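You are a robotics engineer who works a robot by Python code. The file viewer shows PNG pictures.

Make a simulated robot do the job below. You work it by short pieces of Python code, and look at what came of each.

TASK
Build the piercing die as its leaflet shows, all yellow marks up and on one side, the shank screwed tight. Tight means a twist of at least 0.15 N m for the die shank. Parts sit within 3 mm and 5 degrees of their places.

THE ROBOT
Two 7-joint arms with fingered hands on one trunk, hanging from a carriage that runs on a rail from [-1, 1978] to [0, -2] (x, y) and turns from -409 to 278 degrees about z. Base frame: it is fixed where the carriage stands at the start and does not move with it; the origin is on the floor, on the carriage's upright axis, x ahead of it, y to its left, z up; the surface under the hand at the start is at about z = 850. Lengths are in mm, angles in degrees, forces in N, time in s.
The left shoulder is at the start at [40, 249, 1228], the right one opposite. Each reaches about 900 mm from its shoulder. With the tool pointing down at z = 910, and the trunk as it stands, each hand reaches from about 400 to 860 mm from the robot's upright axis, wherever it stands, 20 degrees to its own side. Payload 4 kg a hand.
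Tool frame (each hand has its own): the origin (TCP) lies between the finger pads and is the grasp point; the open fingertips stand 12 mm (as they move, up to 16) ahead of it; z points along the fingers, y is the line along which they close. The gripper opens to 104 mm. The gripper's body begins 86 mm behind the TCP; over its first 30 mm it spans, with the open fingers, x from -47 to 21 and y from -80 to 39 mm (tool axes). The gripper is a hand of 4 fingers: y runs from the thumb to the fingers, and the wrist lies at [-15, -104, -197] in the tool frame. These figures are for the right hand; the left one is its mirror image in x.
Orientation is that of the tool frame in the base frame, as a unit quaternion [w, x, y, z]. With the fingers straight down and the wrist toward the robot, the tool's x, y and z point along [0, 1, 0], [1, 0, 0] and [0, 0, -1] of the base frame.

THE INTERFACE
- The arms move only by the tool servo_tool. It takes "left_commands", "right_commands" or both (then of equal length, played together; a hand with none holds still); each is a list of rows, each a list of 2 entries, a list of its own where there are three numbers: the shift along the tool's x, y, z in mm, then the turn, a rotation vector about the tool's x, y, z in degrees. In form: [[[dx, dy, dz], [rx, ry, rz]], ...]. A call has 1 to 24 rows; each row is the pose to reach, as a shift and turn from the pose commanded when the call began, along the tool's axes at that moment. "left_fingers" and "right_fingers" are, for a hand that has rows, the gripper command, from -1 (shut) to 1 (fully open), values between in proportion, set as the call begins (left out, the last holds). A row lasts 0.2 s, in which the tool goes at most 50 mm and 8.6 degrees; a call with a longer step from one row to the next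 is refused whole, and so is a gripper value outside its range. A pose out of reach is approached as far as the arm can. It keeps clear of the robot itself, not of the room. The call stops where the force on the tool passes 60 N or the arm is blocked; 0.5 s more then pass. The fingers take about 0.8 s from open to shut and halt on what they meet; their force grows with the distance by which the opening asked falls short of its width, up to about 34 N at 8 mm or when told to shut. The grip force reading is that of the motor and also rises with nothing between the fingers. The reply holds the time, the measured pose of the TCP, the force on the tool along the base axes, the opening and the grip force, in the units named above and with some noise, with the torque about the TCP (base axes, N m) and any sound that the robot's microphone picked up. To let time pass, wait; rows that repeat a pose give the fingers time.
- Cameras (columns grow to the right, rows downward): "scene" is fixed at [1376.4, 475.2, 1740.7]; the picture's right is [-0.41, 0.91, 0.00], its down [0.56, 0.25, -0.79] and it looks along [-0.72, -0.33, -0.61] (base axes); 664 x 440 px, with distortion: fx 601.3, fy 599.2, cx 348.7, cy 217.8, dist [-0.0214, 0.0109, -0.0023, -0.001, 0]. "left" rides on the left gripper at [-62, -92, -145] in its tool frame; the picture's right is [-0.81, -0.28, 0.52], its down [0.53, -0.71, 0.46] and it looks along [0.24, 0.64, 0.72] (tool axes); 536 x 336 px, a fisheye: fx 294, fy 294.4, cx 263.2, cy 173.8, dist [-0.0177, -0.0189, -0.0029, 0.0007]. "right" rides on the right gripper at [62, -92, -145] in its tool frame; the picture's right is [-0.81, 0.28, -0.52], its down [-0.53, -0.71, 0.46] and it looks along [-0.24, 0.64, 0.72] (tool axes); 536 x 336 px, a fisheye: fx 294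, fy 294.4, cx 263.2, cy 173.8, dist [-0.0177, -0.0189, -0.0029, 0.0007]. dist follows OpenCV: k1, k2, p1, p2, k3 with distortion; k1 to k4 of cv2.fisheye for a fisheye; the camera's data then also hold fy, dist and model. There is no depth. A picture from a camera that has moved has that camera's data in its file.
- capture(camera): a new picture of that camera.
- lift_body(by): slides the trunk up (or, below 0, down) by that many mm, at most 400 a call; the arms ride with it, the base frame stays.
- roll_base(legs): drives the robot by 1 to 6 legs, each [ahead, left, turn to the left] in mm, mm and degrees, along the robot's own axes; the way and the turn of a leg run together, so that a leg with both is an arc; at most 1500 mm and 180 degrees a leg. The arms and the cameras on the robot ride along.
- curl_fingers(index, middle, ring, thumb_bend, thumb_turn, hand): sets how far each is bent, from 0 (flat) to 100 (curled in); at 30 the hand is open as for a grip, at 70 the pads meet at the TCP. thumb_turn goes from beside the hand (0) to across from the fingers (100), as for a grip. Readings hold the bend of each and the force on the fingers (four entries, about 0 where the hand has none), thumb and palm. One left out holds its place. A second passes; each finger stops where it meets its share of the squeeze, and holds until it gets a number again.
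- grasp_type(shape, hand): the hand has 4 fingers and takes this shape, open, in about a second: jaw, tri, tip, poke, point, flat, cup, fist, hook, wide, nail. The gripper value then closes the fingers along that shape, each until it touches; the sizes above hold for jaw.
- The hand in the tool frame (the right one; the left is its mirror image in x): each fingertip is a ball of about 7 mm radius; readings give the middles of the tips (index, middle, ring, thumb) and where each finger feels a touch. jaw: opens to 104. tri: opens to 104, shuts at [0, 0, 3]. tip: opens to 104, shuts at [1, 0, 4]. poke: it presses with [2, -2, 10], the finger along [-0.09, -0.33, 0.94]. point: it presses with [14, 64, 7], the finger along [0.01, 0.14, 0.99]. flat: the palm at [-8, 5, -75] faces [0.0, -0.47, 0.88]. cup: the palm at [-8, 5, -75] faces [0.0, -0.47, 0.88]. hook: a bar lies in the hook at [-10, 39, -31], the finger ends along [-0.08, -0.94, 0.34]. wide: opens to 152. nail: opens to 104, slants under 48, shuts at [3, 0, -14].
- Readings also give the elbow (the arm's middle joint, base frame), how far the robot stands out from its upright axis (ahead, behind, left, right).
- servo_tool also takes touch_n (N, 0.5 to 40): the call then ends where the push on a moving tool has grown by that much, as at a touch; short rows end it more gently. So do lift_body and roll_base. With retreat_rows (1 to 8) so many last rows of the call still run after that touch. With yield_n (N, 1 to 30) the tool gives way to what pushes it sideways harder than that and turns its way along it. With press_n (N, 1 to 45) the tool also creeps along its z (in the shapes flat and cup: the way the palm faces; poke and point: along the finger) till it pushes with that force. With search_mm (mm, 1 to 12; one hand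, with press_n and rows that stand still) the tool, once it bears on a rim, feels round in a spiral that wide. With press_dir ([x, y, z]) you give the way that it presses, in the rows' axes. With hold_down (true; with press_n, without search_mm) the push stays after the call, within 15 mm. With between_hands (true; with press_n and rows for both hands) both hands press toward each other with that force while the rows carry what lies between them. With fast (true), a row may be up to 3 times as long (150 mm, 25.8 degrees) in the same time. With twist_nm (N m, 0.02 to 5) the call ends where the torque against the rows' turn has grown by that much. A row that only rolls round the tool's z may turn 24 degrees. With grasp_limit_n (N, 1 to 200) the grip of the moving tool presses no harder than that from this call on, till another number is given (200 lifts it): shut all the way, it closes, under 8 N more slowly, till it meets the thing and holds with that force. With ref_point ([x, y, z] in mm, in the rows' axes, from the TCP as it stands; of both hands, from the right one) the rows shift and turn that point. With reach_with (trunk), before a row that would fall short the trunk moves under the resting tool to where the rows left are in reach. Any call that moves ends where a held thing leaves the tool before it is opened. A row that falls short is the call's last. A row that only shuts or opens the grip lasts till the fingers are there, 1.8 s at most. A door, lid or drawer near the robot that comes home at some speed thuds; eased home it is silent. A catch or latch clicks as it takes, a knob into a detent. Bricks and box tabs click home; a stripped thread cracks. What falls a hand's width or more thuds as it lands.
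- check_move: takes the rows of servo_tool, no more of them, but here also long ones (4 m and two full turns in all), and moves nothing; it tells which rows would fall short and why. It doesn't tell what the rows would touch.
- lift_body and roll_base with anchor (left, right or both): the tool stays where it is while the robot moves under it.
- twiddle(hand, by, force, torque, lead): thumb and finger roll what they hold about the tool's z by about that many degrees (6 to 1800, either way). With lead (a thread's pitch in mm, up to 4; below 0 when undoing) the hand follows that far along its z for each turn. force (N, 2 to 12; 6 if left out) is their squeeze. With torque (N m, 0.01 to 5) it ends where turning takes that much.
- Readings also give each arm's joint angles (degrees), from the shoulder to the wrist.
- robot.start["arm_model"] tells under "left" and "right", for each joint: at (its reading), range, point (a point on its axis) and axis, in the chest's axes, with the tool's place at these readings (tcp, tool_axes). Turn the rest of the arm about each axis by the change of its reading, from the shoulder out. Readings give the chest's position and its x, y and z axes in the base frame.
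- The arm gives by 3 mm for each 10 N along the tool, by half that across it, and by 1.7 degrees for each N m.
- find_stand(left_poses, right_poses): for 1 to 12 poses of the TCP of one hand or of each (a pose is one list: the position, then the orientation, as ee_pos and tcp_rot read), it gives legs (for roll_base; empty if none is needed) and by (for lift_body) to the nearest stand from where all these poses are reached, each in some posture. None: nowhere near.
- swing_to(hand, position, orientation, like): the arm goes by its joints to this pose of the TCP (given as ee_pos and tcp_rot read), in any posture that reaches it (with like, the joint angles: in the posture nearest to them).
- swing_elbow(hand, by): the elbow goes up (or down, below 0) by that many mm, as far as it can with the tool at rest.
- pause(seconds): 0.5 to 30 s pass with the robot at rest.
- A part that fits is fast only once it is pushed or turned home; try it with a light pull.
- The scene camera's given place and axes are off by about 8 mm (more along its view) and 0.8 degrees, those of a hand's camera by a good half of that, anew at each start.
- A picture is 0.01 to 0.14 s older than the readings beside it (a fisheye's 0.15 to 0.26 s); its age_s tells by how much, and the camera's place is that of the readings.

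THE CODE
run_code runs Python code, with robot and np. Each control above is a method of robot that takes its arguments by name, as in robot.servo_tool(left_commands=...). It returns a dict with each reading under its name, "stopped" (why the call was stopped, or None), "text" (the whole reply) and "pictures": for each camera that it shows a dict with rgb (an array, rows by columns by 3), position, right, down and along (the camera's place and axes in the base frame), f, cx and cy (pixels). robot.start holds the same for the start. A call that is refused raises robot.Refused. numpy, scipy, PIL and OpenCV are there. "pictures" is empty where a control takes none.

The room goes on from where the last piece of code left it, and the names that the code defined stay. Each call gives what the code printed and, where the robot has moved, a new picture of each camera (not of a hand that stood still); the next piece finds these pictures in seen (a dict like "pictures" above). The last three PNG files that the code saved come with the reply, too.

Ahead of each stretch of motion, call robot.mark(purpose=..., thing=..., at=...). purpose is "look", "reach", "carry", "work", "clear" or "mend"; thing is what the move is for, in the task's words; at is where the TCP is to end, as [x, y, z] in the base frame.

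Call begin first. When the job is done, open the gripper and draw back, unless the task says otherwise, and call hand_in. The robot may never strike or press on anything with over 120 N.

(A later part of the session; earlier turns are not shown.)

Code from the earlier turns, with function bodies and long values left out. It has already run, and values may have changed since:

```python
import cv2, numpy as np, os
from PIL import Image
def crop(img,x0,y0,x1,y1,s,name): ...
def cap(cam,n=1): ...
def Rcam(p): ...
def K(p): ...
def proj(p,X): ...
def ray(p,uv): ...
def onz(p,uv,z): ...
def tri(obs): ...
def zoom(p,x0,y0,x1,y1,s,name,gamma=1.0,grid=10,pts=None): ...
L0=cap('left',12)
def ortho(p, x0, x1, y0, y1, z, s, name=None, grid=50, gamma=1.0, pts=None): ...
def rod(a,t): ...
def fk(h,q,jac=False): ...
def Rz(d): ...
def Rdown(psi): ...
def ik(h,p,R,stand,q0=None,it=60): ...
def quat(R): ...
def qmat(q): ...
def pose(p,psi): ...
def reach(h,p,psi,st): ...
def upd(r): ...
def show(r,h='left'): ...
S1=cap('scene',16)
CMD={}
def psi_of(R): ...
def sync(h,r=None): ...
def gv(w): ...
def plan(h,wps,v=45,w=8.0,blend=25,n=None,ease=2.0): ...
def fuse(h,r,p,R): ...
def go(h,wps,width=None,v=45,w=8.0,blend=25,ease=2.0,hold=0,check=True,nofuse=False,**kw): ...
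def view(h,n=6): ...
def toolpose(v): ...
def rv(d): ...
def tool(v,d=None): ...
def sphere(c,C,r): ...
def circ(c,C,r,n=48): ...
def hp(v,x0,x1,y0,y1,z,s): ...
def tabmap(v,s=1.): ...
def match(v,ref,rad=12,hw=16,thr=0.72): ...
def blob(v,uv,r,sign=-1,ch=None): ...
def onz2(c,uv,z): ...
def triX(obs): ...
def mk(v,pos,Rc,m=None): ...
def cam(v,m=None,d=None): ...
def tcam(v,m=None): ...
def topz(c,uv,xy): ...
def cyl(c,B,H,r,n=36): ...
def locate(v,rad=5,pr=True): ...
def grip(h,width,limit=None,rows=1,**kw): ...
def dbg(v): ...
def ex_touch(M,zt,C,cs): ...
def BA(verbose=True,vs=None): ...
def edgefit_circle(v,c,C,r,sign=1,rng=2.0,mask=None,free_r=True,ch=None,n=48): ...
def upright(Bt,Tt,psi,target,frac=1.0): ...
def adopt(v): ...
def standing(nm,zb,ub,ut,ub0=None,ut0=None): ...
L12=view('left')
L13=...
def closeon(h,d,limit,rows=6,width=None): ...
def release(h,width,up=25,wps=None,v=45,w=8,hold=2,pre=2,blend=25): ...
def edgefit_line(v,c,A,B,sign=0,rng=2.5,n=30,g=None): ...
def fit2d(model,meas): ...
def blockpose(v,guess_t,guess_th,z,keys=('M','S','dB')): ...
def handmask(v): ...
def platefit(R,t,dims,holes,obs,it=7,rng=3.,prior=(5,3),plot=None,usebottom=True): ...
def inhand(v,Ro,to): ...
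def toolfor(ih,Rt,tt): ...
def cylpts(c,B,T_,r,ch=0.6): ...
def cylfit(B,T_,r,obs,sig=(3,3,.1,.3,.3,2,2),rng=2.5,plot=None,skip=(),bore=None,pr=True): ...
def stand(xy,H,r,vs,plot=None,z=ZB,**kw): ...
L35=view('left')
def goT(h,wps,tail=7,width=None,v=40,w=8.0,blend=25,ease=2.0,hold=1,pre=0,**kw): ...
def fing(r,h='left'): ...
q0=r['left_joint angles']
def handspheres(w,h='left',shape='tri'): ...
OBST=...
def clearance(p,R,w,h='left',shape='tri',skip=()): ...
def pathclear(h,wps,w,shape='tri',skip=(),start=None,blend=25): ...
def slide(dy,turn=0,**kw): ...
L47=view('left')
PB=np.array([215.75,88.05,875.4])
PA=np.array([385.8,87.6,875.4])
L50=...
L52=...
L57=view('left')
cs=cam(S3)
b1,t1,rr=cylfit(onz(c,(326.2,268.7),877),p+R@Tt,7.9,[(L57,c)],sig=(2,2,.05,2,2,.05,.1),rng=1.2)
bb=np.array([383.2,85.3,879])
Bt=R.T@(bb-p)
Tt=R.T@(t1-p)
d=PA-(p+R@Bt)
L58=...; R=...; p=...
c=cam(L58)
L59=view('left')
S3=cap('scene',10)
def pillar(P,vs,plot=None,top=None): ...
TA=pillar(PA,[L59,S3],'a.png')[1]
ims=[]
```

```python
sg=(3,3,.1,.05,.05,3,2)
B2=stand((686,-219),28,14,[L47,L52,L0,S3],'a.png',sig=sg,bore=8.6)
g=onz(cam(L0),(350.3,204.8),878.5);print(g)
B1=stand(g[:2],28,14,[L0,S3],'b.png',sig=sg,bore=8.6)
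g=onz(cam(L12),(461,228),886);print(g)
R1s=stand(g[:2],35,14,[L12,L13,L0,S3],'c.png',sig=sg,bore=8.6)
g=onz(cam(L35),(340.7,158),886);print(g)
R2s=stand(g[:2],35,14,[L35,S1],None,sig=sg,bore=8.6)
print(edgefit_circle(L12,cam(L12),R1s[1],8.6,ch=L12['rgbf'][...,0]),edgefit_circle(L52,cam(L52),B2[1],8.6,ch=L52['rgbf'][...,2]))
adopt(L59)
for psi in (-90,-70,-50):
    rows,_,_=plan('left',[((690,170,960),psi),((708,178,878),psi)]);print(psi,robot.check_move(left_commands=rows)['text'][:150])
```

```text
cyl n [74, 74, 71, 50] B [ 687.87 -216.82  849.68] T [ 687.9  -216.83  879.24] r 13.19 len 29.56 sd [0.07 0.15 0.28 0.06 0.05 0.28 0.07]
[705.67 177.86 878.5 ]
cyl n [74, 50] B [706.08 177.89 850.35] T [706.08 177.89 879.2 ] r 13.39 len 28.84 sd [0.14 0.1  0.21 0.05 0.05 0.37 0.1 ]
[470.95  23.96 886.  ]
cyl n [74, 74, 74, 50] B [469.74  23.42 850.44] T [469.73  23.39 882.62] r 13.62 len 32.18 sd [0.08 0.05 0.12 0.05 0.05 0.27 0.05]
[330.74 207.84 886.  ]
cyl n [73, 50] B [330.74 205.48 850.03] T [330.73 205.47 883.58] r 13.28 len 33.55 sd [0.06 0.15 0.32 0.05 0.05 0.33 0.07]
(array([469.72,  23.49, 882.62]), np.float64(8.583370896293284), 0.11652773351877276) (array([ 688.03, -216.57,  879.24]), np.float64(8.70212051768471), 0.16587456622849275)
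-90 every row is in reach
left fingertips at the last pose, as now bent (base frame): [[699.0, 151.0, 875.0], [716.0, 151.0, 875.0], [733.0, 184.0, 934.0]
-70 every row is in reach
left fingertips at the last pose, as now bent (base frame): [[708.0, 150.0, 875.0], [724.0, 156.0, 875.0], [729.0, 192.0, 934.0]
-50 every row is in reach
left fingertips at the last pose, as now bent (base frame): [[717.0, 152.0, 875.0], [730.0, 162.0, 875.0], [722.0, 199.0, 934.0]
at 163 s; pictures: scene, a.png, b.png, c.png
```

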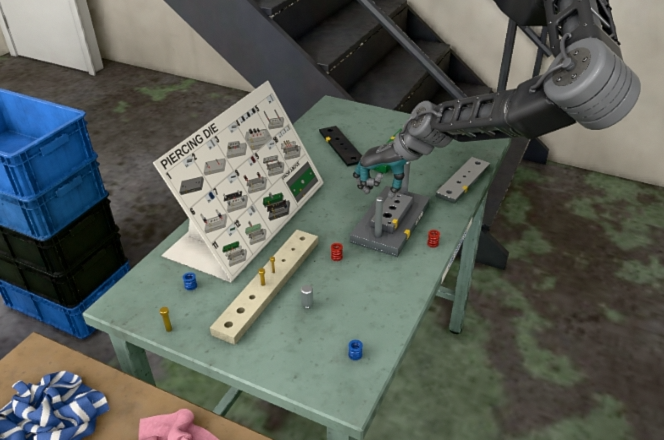

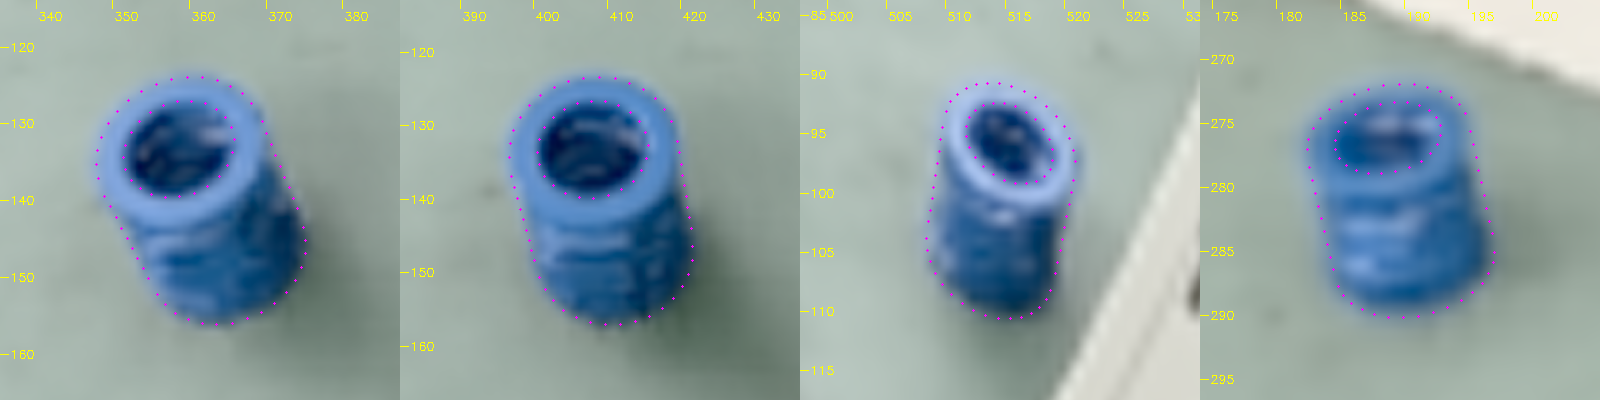

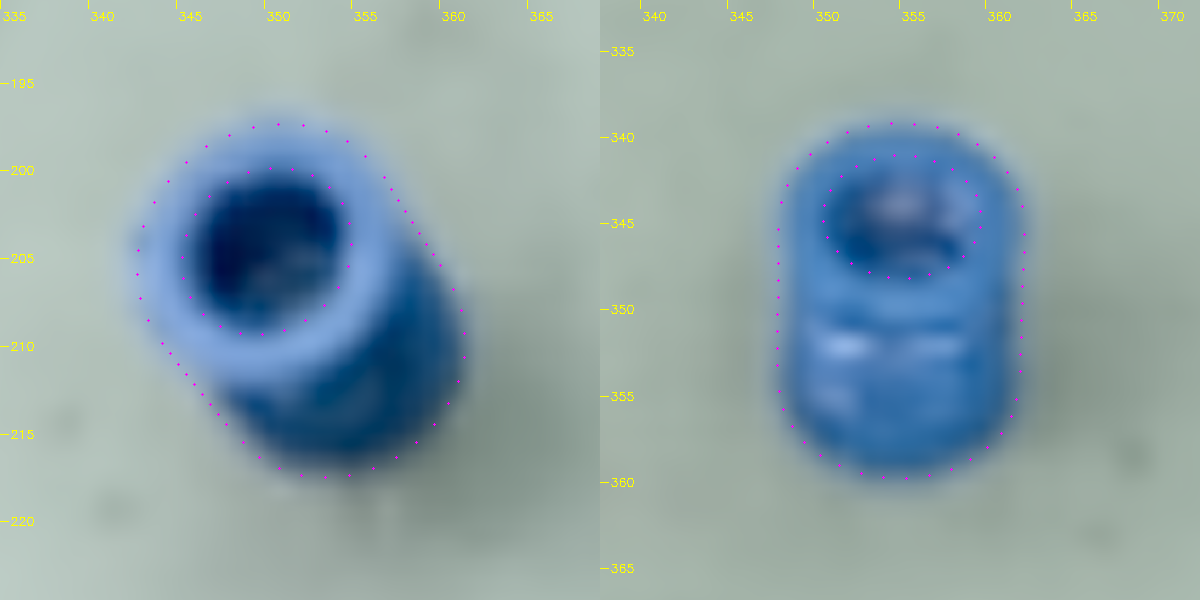

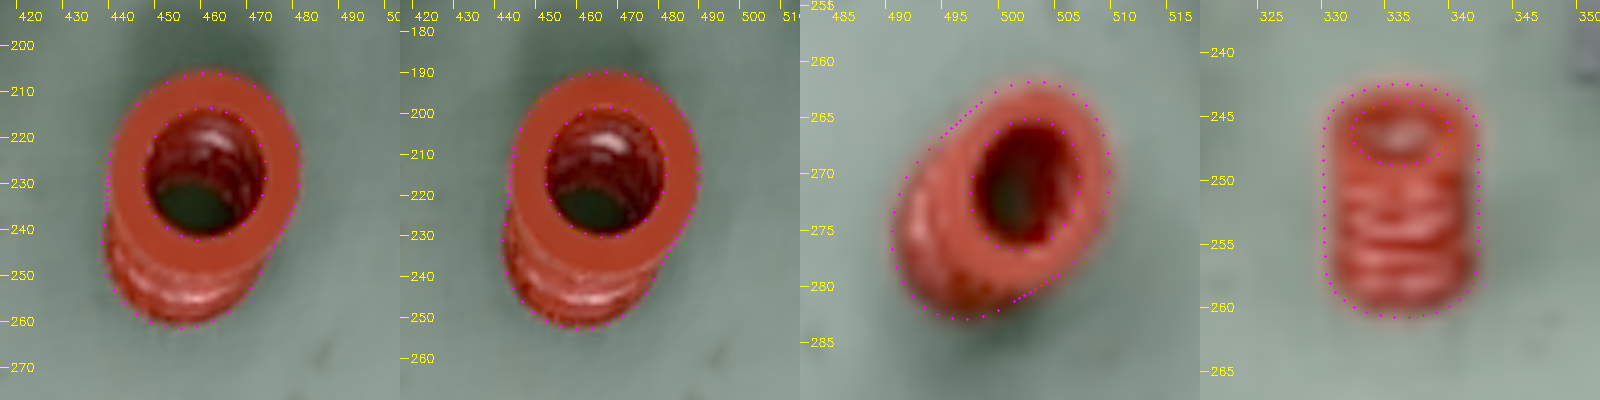

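```python
robot.mark(purpose='reach',thing='first blue spring',at=[705.8,178.7,877])
Rg=Rdown(-70);gp=B1[0]-Rg@[0,.9,0]
r=goT('left',[((440,100,1005),-86),(np.r_[gp[:2]+[-12,-4],940],-70),(np.r_[gp[:2],894],-70)],width=42,v=47)
L60=view('left');locate(L60);dbg(L60)
b,t_,rr=stand(B1[0][:2],28.5,13.4,[L60],'a.png',sig=(3,3,.1,.05,.05,.5,.3),bore=8.6)
```

```text
t=166.2 stop: None | left [705.9 178.6 895.2] psi -70.1 zax [ 0.15 -0.21] F [0.3, -0.3, -0.3] T [0.01, -0.01, -0.02] w 41.8 g 0.1
locate n 103 d [-0.07 -1.    1.08  0.01  0.05 -0.02] sd [0.1  0.11 0.16] tool [705.87 177.16 896.32] cmd [705.77 178.73 894.  ]
left ee [705.9, 178.6, 895.2] cam [706.19 177.99 895.27] fk [704.62 177.68 894.28] BA [705.87 177.16 896.32]
cyl n [63] B [705.82 178.18 850.5 ] T [705.81 178.18 879.88] r 13.42 len 29.37 sd [0.16 0.11 0.1  0.05 0.05 0.31 0.08]
at 166 s; pictures: scene, left, a.png
```

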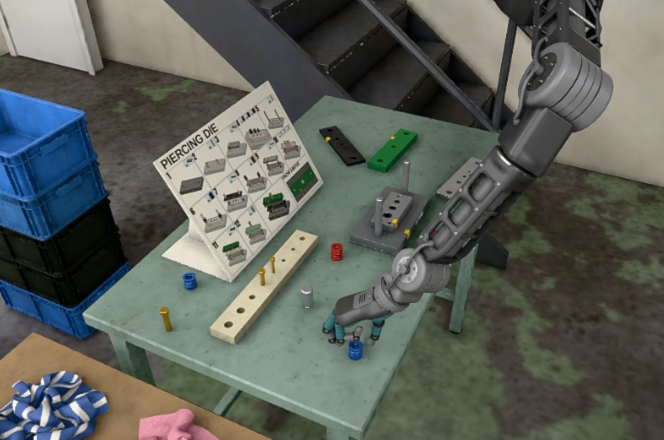

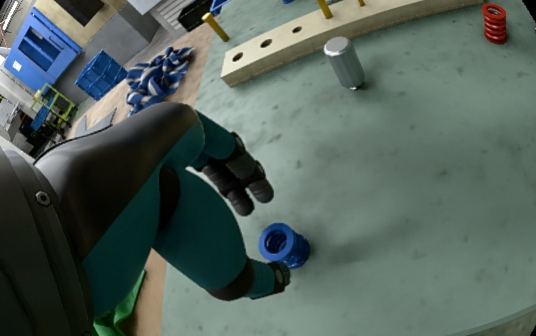

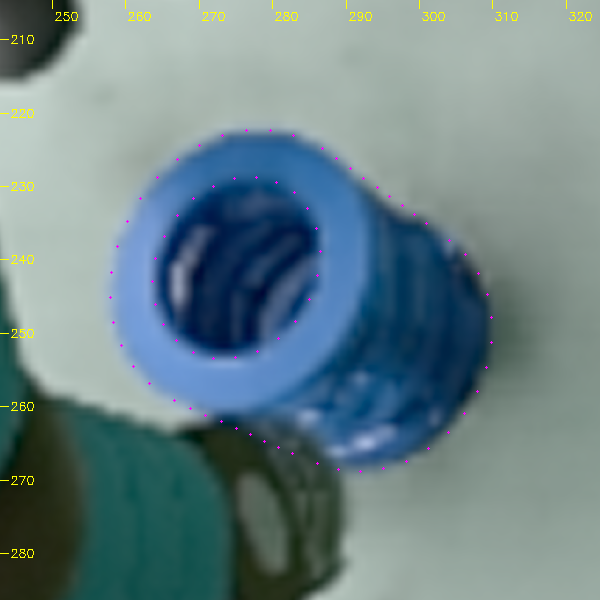

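```python
adopt(L60);CMD['left']['p']+=[0,.5,-.7]
gp=b-Rg@[0,.9,0];gp[2]=877
r=go('left',[(gp,Rg)],v=9,nofuse=True,width=36)
r=grip('left',None,limit=9);fing(r)
ff=r['left_finger forces']
L61=view('left');locate(L61);p,R=tool(L61)
b,t_,rr=stand(b[:2],29,13.4,[L61],'a.png',sig=(3,3,.1,.3,.3,.2,.2),bore=8.6)
Bt,Tt=R.T@(b-p),R.T@(t_-p);print(Bt,Tt)
if ff[4]>1.5 and ff[0]+ff[1]>1.5:
    robot.mark(purpose='carry',thing='first blue spring',at=[385.6,89,914])
    adopt(L61)
    pt=np.r_[385.5,88,980.2+3.5]-Rdown(-90)@Bt
    r=goT('left',[(p+[0,0,50],Rg),(np.r_[pt[:2]+[70,20],1028],-87),(np.r_[pt[:2],1028],-90),(pt,-90)],v=42,blend=30)
    if r:
        fing(r)
        L62=view('left');locate(L62);dbg(L62);S3=cap('scene',8);p,R=tool(L62)
        b,t_,rr=cylfit(p+R@Bt,p+R@Tt,13.4,[(L62,cam(L62)),(S3,cam(S3))],sig=(2,2,.3,2,2,.1,.15),plot='b.png',bore=8.6)
        TA=pillar(PA,[L62,S3],None,TA)[1]
```

```text
t=167.5 stop: None | left [705.5 181.1 877.4] psi -70.2 zax [-0.25  0.07] F [0.5, -0.3, 0.1] T [-0.02, 0.02, 0.02] w 35.5 g 0.0
t=169.0 stop: None | left [705.6 181.1 877.4] psi -70.2 zax [-0.13  0.09] F [0.2, 0.8, 0.1] T [0.02, -0.04, -0.01] w 17.0 g 9.2
  tips [[-8.7, 15.2, 4.1], [8.6, 17.1, 3.5], [25.0, -7.0, -60.9], [-0.1, -17.8, 3.0]] ff [4.5, 4.7, 0.0, 0.0, 8.8, 0.1]
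  tips [[-8.7, 15.2, 4.1], [8.6, 17.1, 3.5], [25.0, -7.0, -60.9], [-0.1, -17.8, 3.0]] touch [[-5.8, 11.1, 4.6], [7.6, 11.9, 3.7], None, [0.0, -11.4, 2.9]] ff [4.5, 4.7, 0.0, 0.0, 8.8, 0.1]
locate n 111 d [-0.38 -1.09 -0.12  0.09 -0.02  0.07] sd [0.09 0.1  0.14] tool [705.65 179.35 876.37] cmd [705.51 179.03 877.  ]
cyl n [42] B [706.52 179.55 850.5 ] T [706.66 179.36 879.53] r 13.34 len 29.03 sd [0.21 0.26 0.1  0.21 0.26 0.19 0.12]
[ 0.97  0.19 25.87] [ 0.95  0.32 -3.17]
t=172.7 stop: None | left [ 382.7   88.6 1006.7] psi -89.8 zax [0.23 0.12] F [-0.6, 0.1, -1.4] T [0.0, -0.01, 0.0] w 16.9 g 8.9
  tips [[-9.6, 14.0, 4.1], [8.6, 16.0, 4.3], [24.9, -4.5, -65.6], [-0.1, -17.8, 3.0]] touch [[-6.4, 10.2, 3.6], [9.4, 12.6, 4.0], None, [0.9, -11.9, 3.1]] ff [4.1, 5.0, 0.0, 0.0, 8.6, 0.1]
locate n 96 d [-0.37 -0.67  1.25 -0.01 -0.01  0.02] sd [0.17 0.18 0.15] tool [ 382.99   87.36 1008.59] cmd [ 384.53   88.19 1009.57]
left ee [382.7, 88.6, 1006.7] cam [ 384.04   87.34 1008.07] fk [ 383.75   86.92 1008.09] BA [ 382.99   87.36 1008.59]
cyl n [44, 50] B [384.77  87.67 981.59] T [ 384.8    86.3  1010.56] r 13.35 len 29.01 sd [0.18 0.25 0.24 0.23 0.36 0.1  0.09]
cyl n [22, 34] B [385.85  87.66 875.4 ] T [383.17  89.32 985.43] r 7.84 len 110.07 sd [0.23 0.23 0.05 0.46 0.39 0.41 0.08]
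at 173 s; pictures: scene, left, a.png, b.png
```

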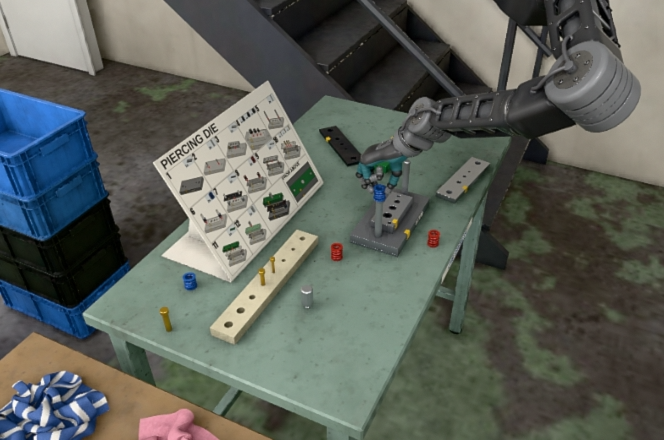

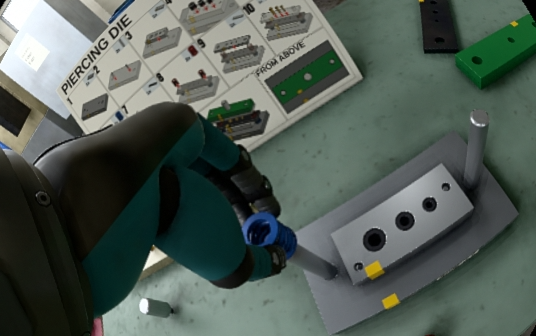

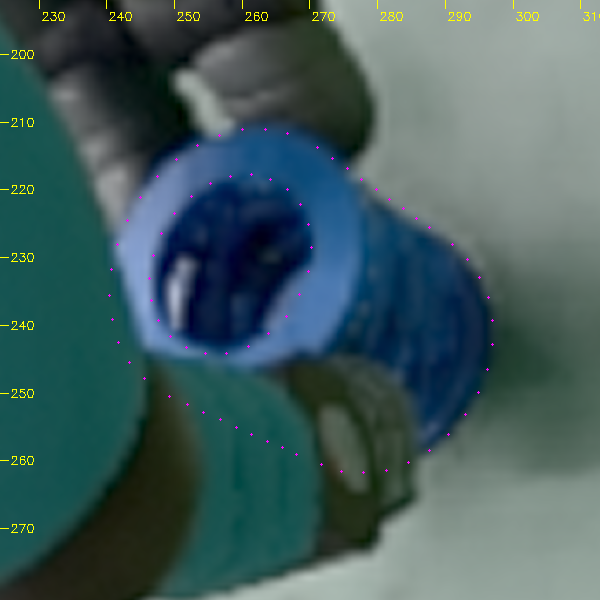

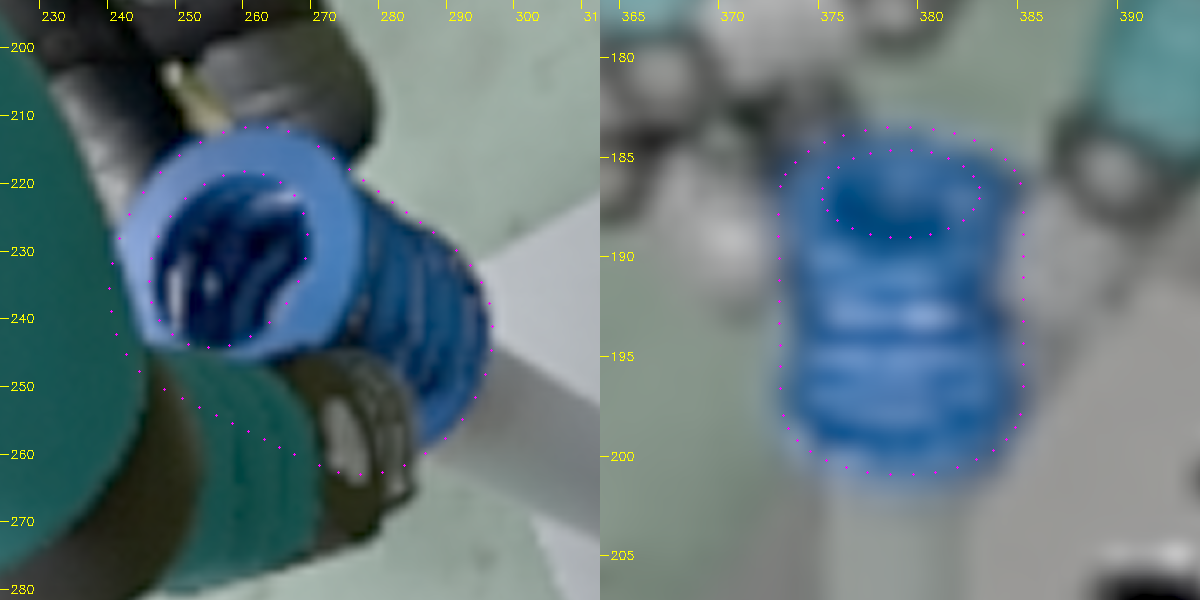

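```python
TA=np.array([385.35,88.25,980.3]);TB=np.array([215.1,88.2,980.0])
def down(h,d,depths,touch=4,lat=2,hold=1,d2=None,**kw):
    """shift sideways by d over `lat` rows, then go down by the depths listed"""
    R=CMD[h]['R'];d=np.array([d[0],d[1],0.]);d2=np.zeros(3) if d2 is None else np.array([d2[0],d2[1],0.])
    P=[d for i in range(lat)]+[d+d2*z/depths[-1]-[0,0,z] for z in depths]
    P+=[P[-1]]*hold
    rows=[[[float(x) for x in R.T@q],[0,0,0]] for q in P];a={h+'_commands':rows}
    t=robot.check_move(**a)['text']
    if 'every row is in reach' not in t: print('CHECK',t);return None
    r=upd(robot.servo_tool(**a,touch_n=touch,**kw))
    if r['stopped']: sync(h,r)
    else: CMD[h]['p']=CMD[h]['p']+P[-1]
    show(r,h);fing(r,h);return r
adopt(L62)
r=down('left',(0.8,0.9),[1.5,4,7,11,16,26,41,56,71,83,91,95],touch=4,d2=(.2,-.3))
L63=view('left');locate(L63);S3=cap('scene',6)
zoom(L63,180,130,340,300,5,'a.png',gamma=.7);zoom(S3,350,170,420,250,10,'b.png',gamma=.8);
```

```text
t=177.7 stop: None | left [384.8  87.9 912.7] psi -89.8 zax [0.11 0.11] F [-0.5, -0.7, -0.1] T [0.02, 0.0, 0.0] w 18.2 g 8.5
  tips [[-8.5, 13.9, 4.1], [7.7, 16.0, 3.7], [25.6, -3.2, -66.4], [-0.1, -17.8, 3.0]] touch [[-6.0, 9.8, 4.9], [6.4, 11.3, 4.5], None, [1.5, -13.4, 2.9]] ff [5.0, 5.5, 0.0, 0.0, 9.1, 0.1]
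locate n 74 d [ 0.24 -0.03  2.65  0.03  0.02  0.  ] sd [0.18 0.15 0.16] tool [385.19  87.89 915.45] cmd [383.99  87.96 913.59]
at 178 s; pictures: scene, left, a.png, b.png
```

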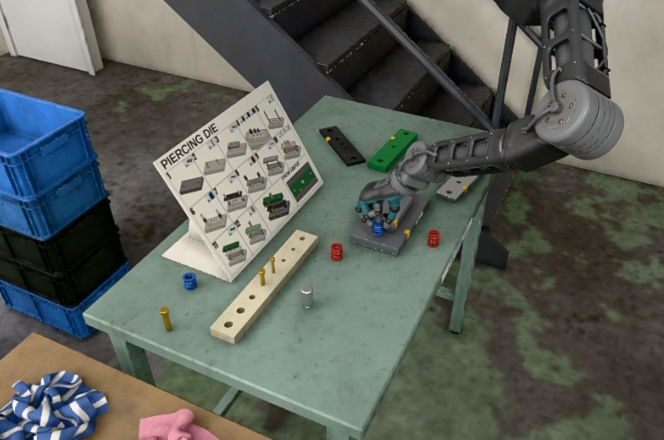

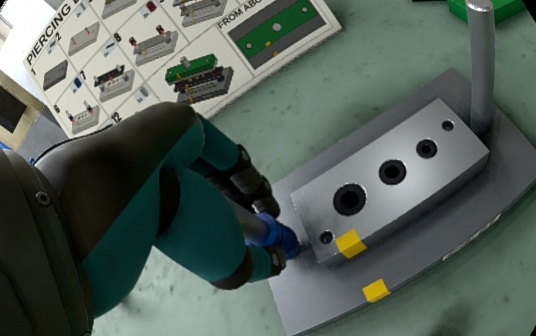

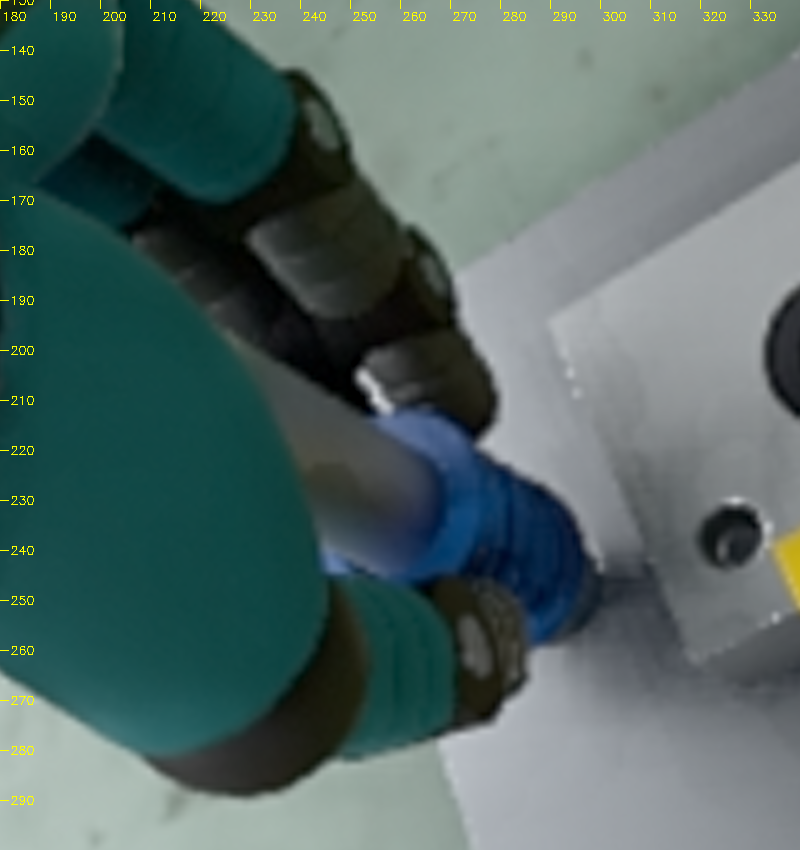

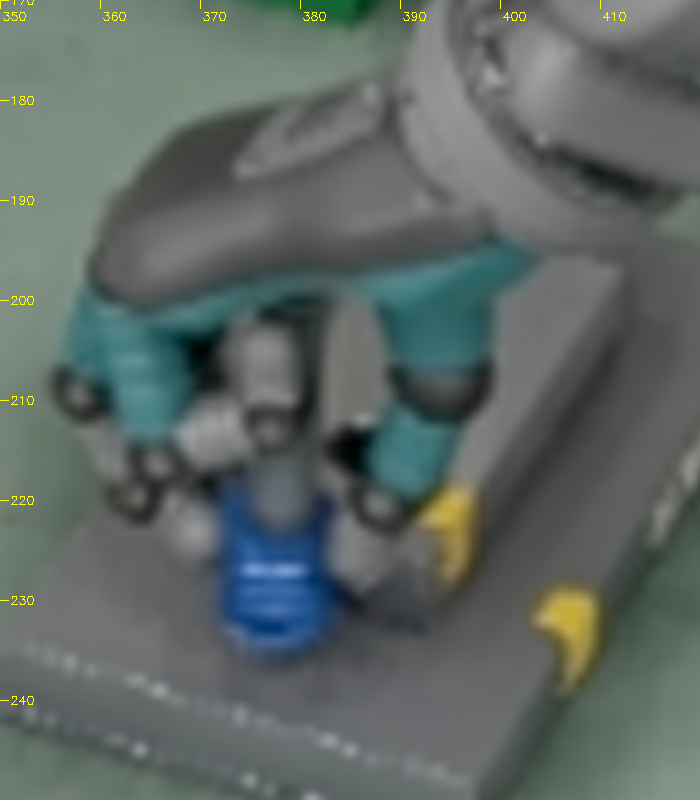

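```python
r=down('left',(0,0),[3,6,9,12,14],touch=3,lat=0,hold=0)
L64=view('left',3);locate(L64);adopt(L64)
robot.mark(purpose='clear',thing='first blue spring',at=[385,88,1005])
z=CMD['left']['p'][2]
r=release('left',42,up=1005-z,v=30,hold=0)
L65=view('left',4);locate(L65);S3=cap('scene',6)
zoom(S3,350,170,420,250,10,'b.png',gamma=.8);
```

```text
t=179.6 stop: stopped in row 5 (left hand): the force on the tool changed by as much as was asked; the commanded pose now lies on the row's line, as far along as the tool got | left [383.5  88.  900.1] psi -89.8 zax [0.23 0.12] F [-0.4, 0.8, 1.3] T [0.03, -0.02, 0.0] w 18.1 g 9.2
  tips [[-8.5, 13.9, 4.1], [8.8, 15.7, 3.6], [25.6, -3.2, -66.4], [-0.8, -17.7, 2.6]] touch [[-6.2, 10.2, 4.0], [8.1, 11.1, 3.4], None, [-0.2, -13.2, 2.5]] ff [5.0, 4.4, 0.0, 0.1, 9.0, 0.2]
locate n 67 d [ 0.55 -0.08  0.77  0.05 -0.01  0.02] sd [0.19 0.17 0.17] tool [384.61  88.08 900.9 ] cmd [383.5  88.  900.1]
t=182.5 stop: None | left [ 384.5   88.6 1005.2] psi -89.8 zax [0.23 0.12] F [0.0, 0.1, 0.3] T [-0.06, 0.04, -0.04] w 41.8 g 0.1
locate n 86 d [ 1.13 -0.47 -1.15  0.   -0.07  0.03] sd [0.18 0.18 0.17] tool [ 385.36   88.39 1004.43] cmd [ 384.61   88.08 1005.  ]
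at 182 s; pictures: scene, left, b.png
```

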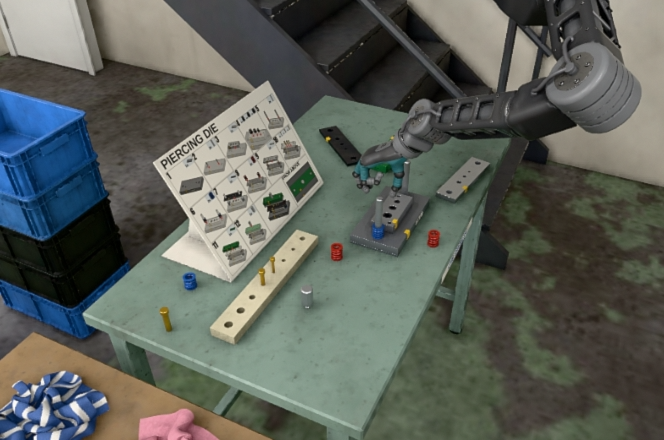

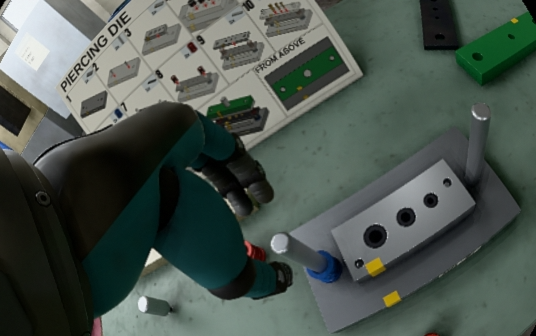

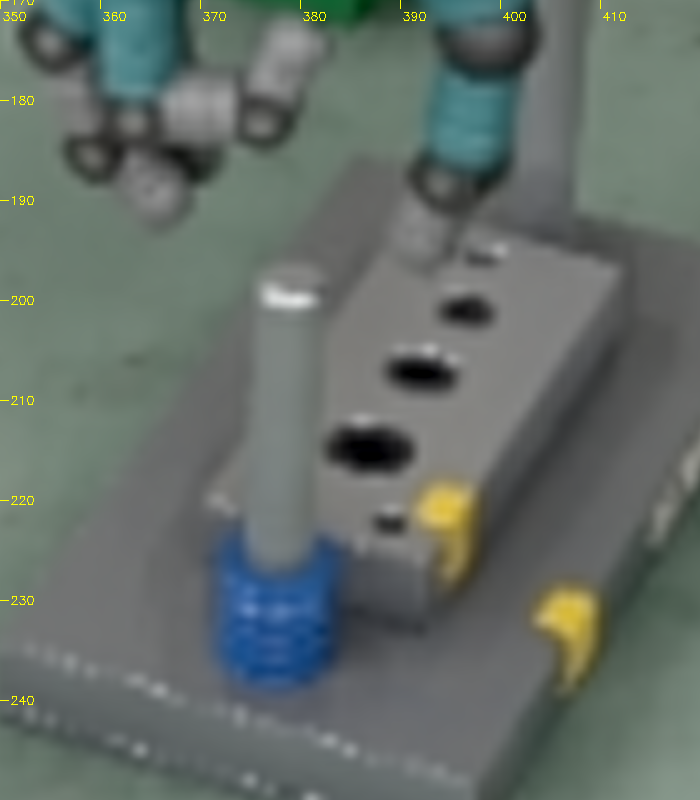

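```python
for k in ('pil1','pil2','blue1'): OBST.pop(k)
OBST['pilA']=(385.5,88,980,8);OBST['pilB']=(215.5,88,980,8)
adopt(L65)
for psi in (-60,-70,-80,-90,-100):
    gp=np.array([687.9,-216.8,877])-Rdown(psi)@[0,.9,0]
    s=''
    for dz in (100,140,170):
        rows,_,_=plan('left',[((640,-100,1010+dz*.3),psi),(gp+[0,0,dz+18],psi),(gp+[0,0,dz],psi)]);s+=' | %d:%s'%(dz,robot.check_move(left_commands=rows)['text'][:22])
    print(psi,{k:round(d) for k,d in clearance(gp,Rdown(psi),40,skip=('blue2',)).items() if d<60},s)
```

```text
-60 {'leaflet': 1}  | 100:left hand would fall s | 140:every row is in reach
 | 170:every row is in reach

-70 {'leaflet': 11}  | 100:left hand would fall s | 140:every row is in reach
 | 170:every row is in reach

-80 {'leaflet': 18}  | 100:left hand would fall s | 140:left hand would fall s | 170:every row is in reach

-90 {'leaflet': 20}  | 100:left hand would fall s | 140:left hand would fall s | 170:left hand would fall s
-100 {'leaflet': 22}  | 100:left hand would fall s | 140:left hand would fall s | 170:left hand would fall s
at 182 s; pictures: scene
```

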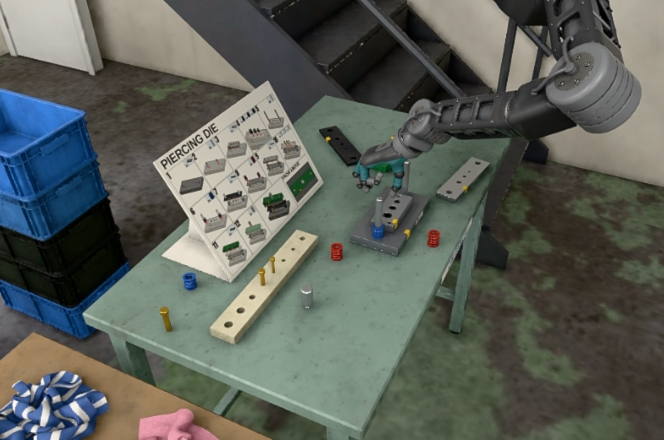

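```python
psi=-86;Rg=Rdown(psi);gp=np.array([687.9,-216.8,877])-Rg@[0,.9,0]
for dy in (200,240,270):
    rows,_,_=plan('left',[((705,-205+dy,960),psi),(gp+[0,dy,18],psi),(gp+[0,dy,0],psi)]);print(dy,robot.check_move(left_commands=rows)['text'][:60],ik('left',gp,Rg,(280-dy,-65.2,1476),q0,it=80)[0])
print(pathclear('left',[((705,-205,960),psi),(gp+[0,0,18],psi),(gp,psi)],42,skip=('blue2',),start=((705,45,960),psi)))
robot.mark(purpose='reach',thing='second blue spring',at=[float(x) for x in gp])
r=go('left',[((440,82,1005),-89),((705,45,960),psi)],v=47,nofuse=True)
r=slide(-250)
L66=view('left',4);locate(L66);dbg(L66);adopt(L66)
```

```text
200 every row is in reach
left fingertips at the last pose, as n [ 27.94  40.15 -33.86  38.46  94.75 -36.03 -62.81]
240 every row is in reach
left fingertips at the last pose, as n [ 20.46  46.22 -33.58  47.32  98.6  -34.1  -61.52]
270 every row is in reach
left fingertips at the last pose, as n [ 46.55  58.55 -98.58  52.11  -8.98  19.57  86.83]
{'leaflet': 19}
t=184.7 stop: None | left [702.1  43.  959.2] psi -86.6 zax [ 0.12 -0.11] F [0.0, 0.2, -0.5] T [-0.03, 0.05, 0.01] w 41.8 g 0.1
t 186.8 None [1.4, 34.7, -65.3] [-0.3, 31.9, 1475.4] [702.0, -208.6, 960.0] [-55.3, -611.6, 1394.2]
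locate n 15 d [-1.03  1.83 -1.2   0.03  0.01 -0.01] sd [0.29 0.32 0.54] tool [ 701.28 -206.67  960.07] cmd [ 702.  -208.6  960. ]
left ee [702.0, -208.6, 960.0] cam [ 702.66 -208.19  962.44] fk [ 701.39 -208.03  960.57] BA [ 701.28 -206.67  960.07]
at 187 s; pictures: scene, right, left
```

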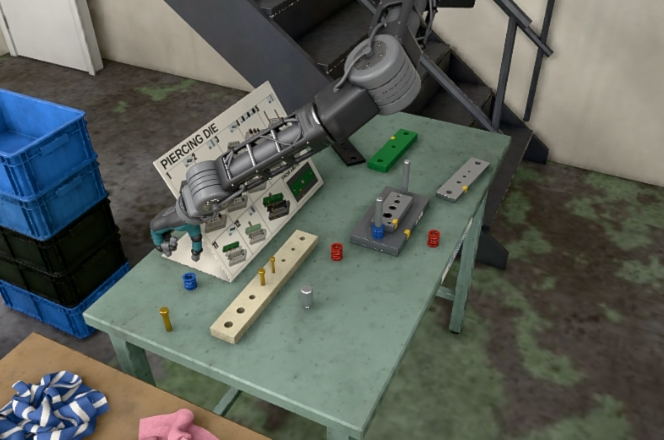

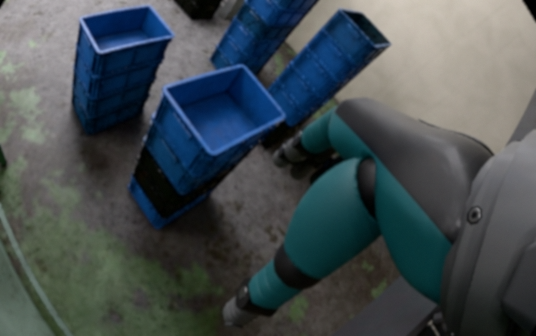

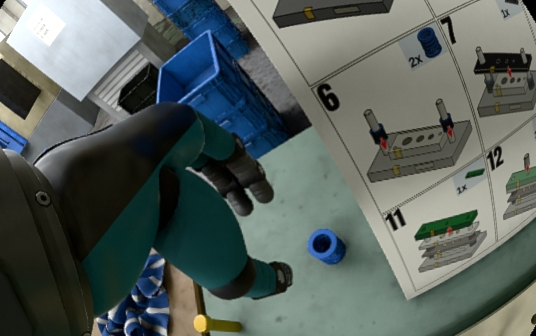

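```python
b,t_,rr=stand((687.9,-216.8),29,13.4,[L66],None,sig=(3,3,.1,.05,.05,.3,.3),bore=8.6)
CMD['left']['p']=np.array([701.6,-207.4,960.3])
gp=np.r_[(b[:2]+[687.9,-216.8])/2,877]-Rg@[0,.9,0]
r=goT('left',[(gp+[1,0,45],Rg),(gp,Rg)],v=24,width=39,hold=0)
L67=view('left');locate(L67);dbg(L67);p,R=tool(L67)
b,t_,rr=stand(b[:2],29,13.4,[L67],'a.png',sig=(3,3,.1,.05,.05,.2,.2),bore=8.6);e=R.T@(b-p);print(e)
if abs(e[0])<2.2 and abs(e[1]-.9)<3:
    r=grip('left',None,limit=9);fing(r)
    L68=view('left');locate(L68);p,R=tool(L68)
    b,t_,rr=stand(b[:2],29,13.4,[L68],'a.png',sig=(3,3,.1,.3,.3,.2,.2),bore=8.6)
    Bt,Tt=R.T@(b-p),R.T@(t_-p);print(Bt,Tt)
```

```text
cyl n [74] B [ 687.86 -216.74  850.5 ] T [ 687.88 -216.74  879.82] r 13.32 len 29.31 sd [0.11 0.15 0.1  0.05 0.05 0.37 0.08]
t=188.7 stop: None | left [ 688.1 -215.9  876.7] psi -86.1 zax [ 0.12 -0.23] F [0.4, 1.2, -0.1] T [0.0, 0.01, -0.02] w 38.4 g 0.1
few matches 0
left ee [688.1, -215.9, 876.7] cam [ 687.19 -215.64  878.59] fk [ 687.31 -215.93  878.08] BA [ 687.6  -215.77  877.62]
cyl n [59] B [ 687.07 -216.48  850.49] T [ 687.07 -216.47  879.43] r 12.99 len 28.94 sd [0.12 0.14 0.1  0.05 0.05 0.19 0.08]
[-0.58  0.55 27.13]
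t=190.0 stop: None | left [ 689.1 -215.4  876.4] psi -86.1 zax [ 0.24 -0.22] F [-0.6, -0.5, 0.0] T [-0.01, -0.02, -0.01] w 20.7 g 6.1
  tips [[-8.9, 13.1, 3.6], [8.9, 15.8, 4.5], [25.4, -7.2, -56.2], [0.9, -20.0, 2.8]] ff [1.4, 2.0, 0.0, 0.0, 3.2, 0.0]
  tips [[-8.9, 13.1, 3.6], [8.9, 15.8, 4.5], [25.4, -7.2, -56.2], [0.9, -20.0, 2.8]] touch [[-4.7, 9.0, 4.2], [7.4, 9.9, 3.5], None, [1.2, -14.1, 3.1]] ff [1.4, 2.0, 0.0, 0.0, 3.2, 0.0]
few matches 2
cyl n [38] B [ 686.18 -217.08  850.49] T [ 686.24 -217.08  879.46] r 13.28 len 28.96 sd [0.3  0.3  0.1  0.29 0.28 0.2  0.12]
[-2.76  1.59 26.87] [-2.62  1.71 -2.1 ]
at 190 s; pictures: scene, left, a.png
```

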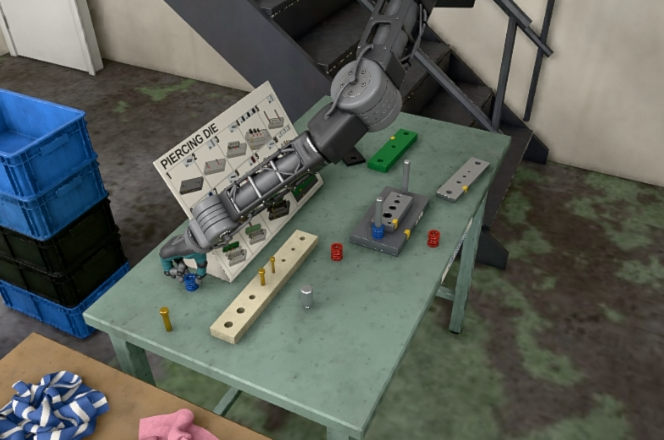

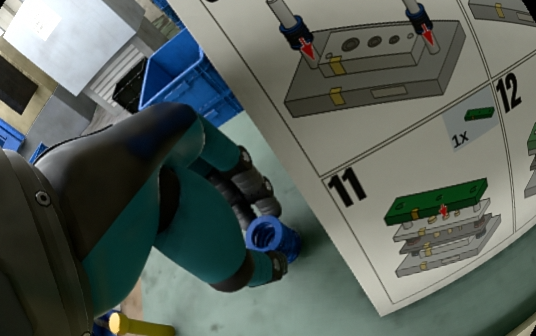

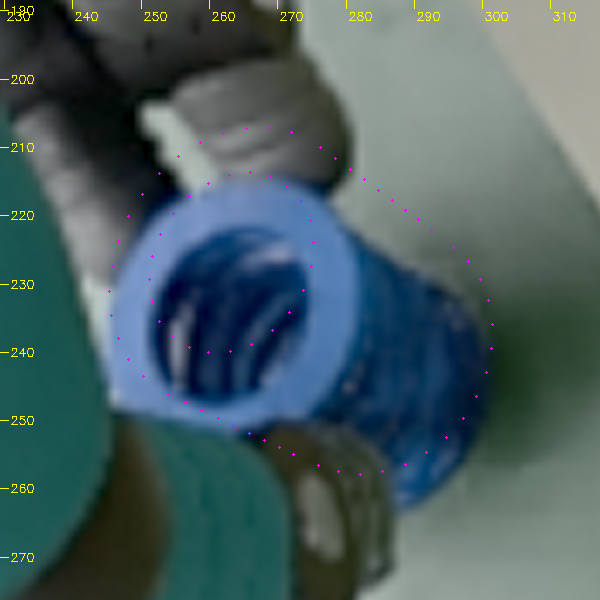

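```python
b=onz(cam(L68),(263,234.8),879.5)
b,t_,rr=stand(b[:2],29,13.4,[L68],None,sig=(3,3,.1,.3,.3,.2,.2),bore=8.6)
Bt,Tt=R.T@(b-p),R.T@(t_-p);print(Bt,Tt)
PH=[(85,0,8.5),(-85,0,8.5),(30,0,6),(-3,0,4.6),(-31,0,3.6)]
im=[ortho(cam(v),-80,160,-290,-40,858.5,3,None,grid=20,gamma=.5) for v in (L50,S3)]
Image.fromarray(np.hstack(im)).save('a.png')
u=proj(cam(L50),(45,-160,858));zoom(L50,u[0]-50,u[1]-55,u[0]+50,u[1]+55,9,'b.png',gamma=.5);
```

```text
cyl n [45] B [ 687.99 -212.03  850.48] T [ 688.03 -212.29  879.42] r 13.30 len 28.93 sd [0.21 0.2  0.1  0.2  0.25 0.19 0.1 ]
[-0.6  -3.33 26.86] [-0.51 -2.95 -2.07]
at 190 s; pictures: a.png, b.png
```

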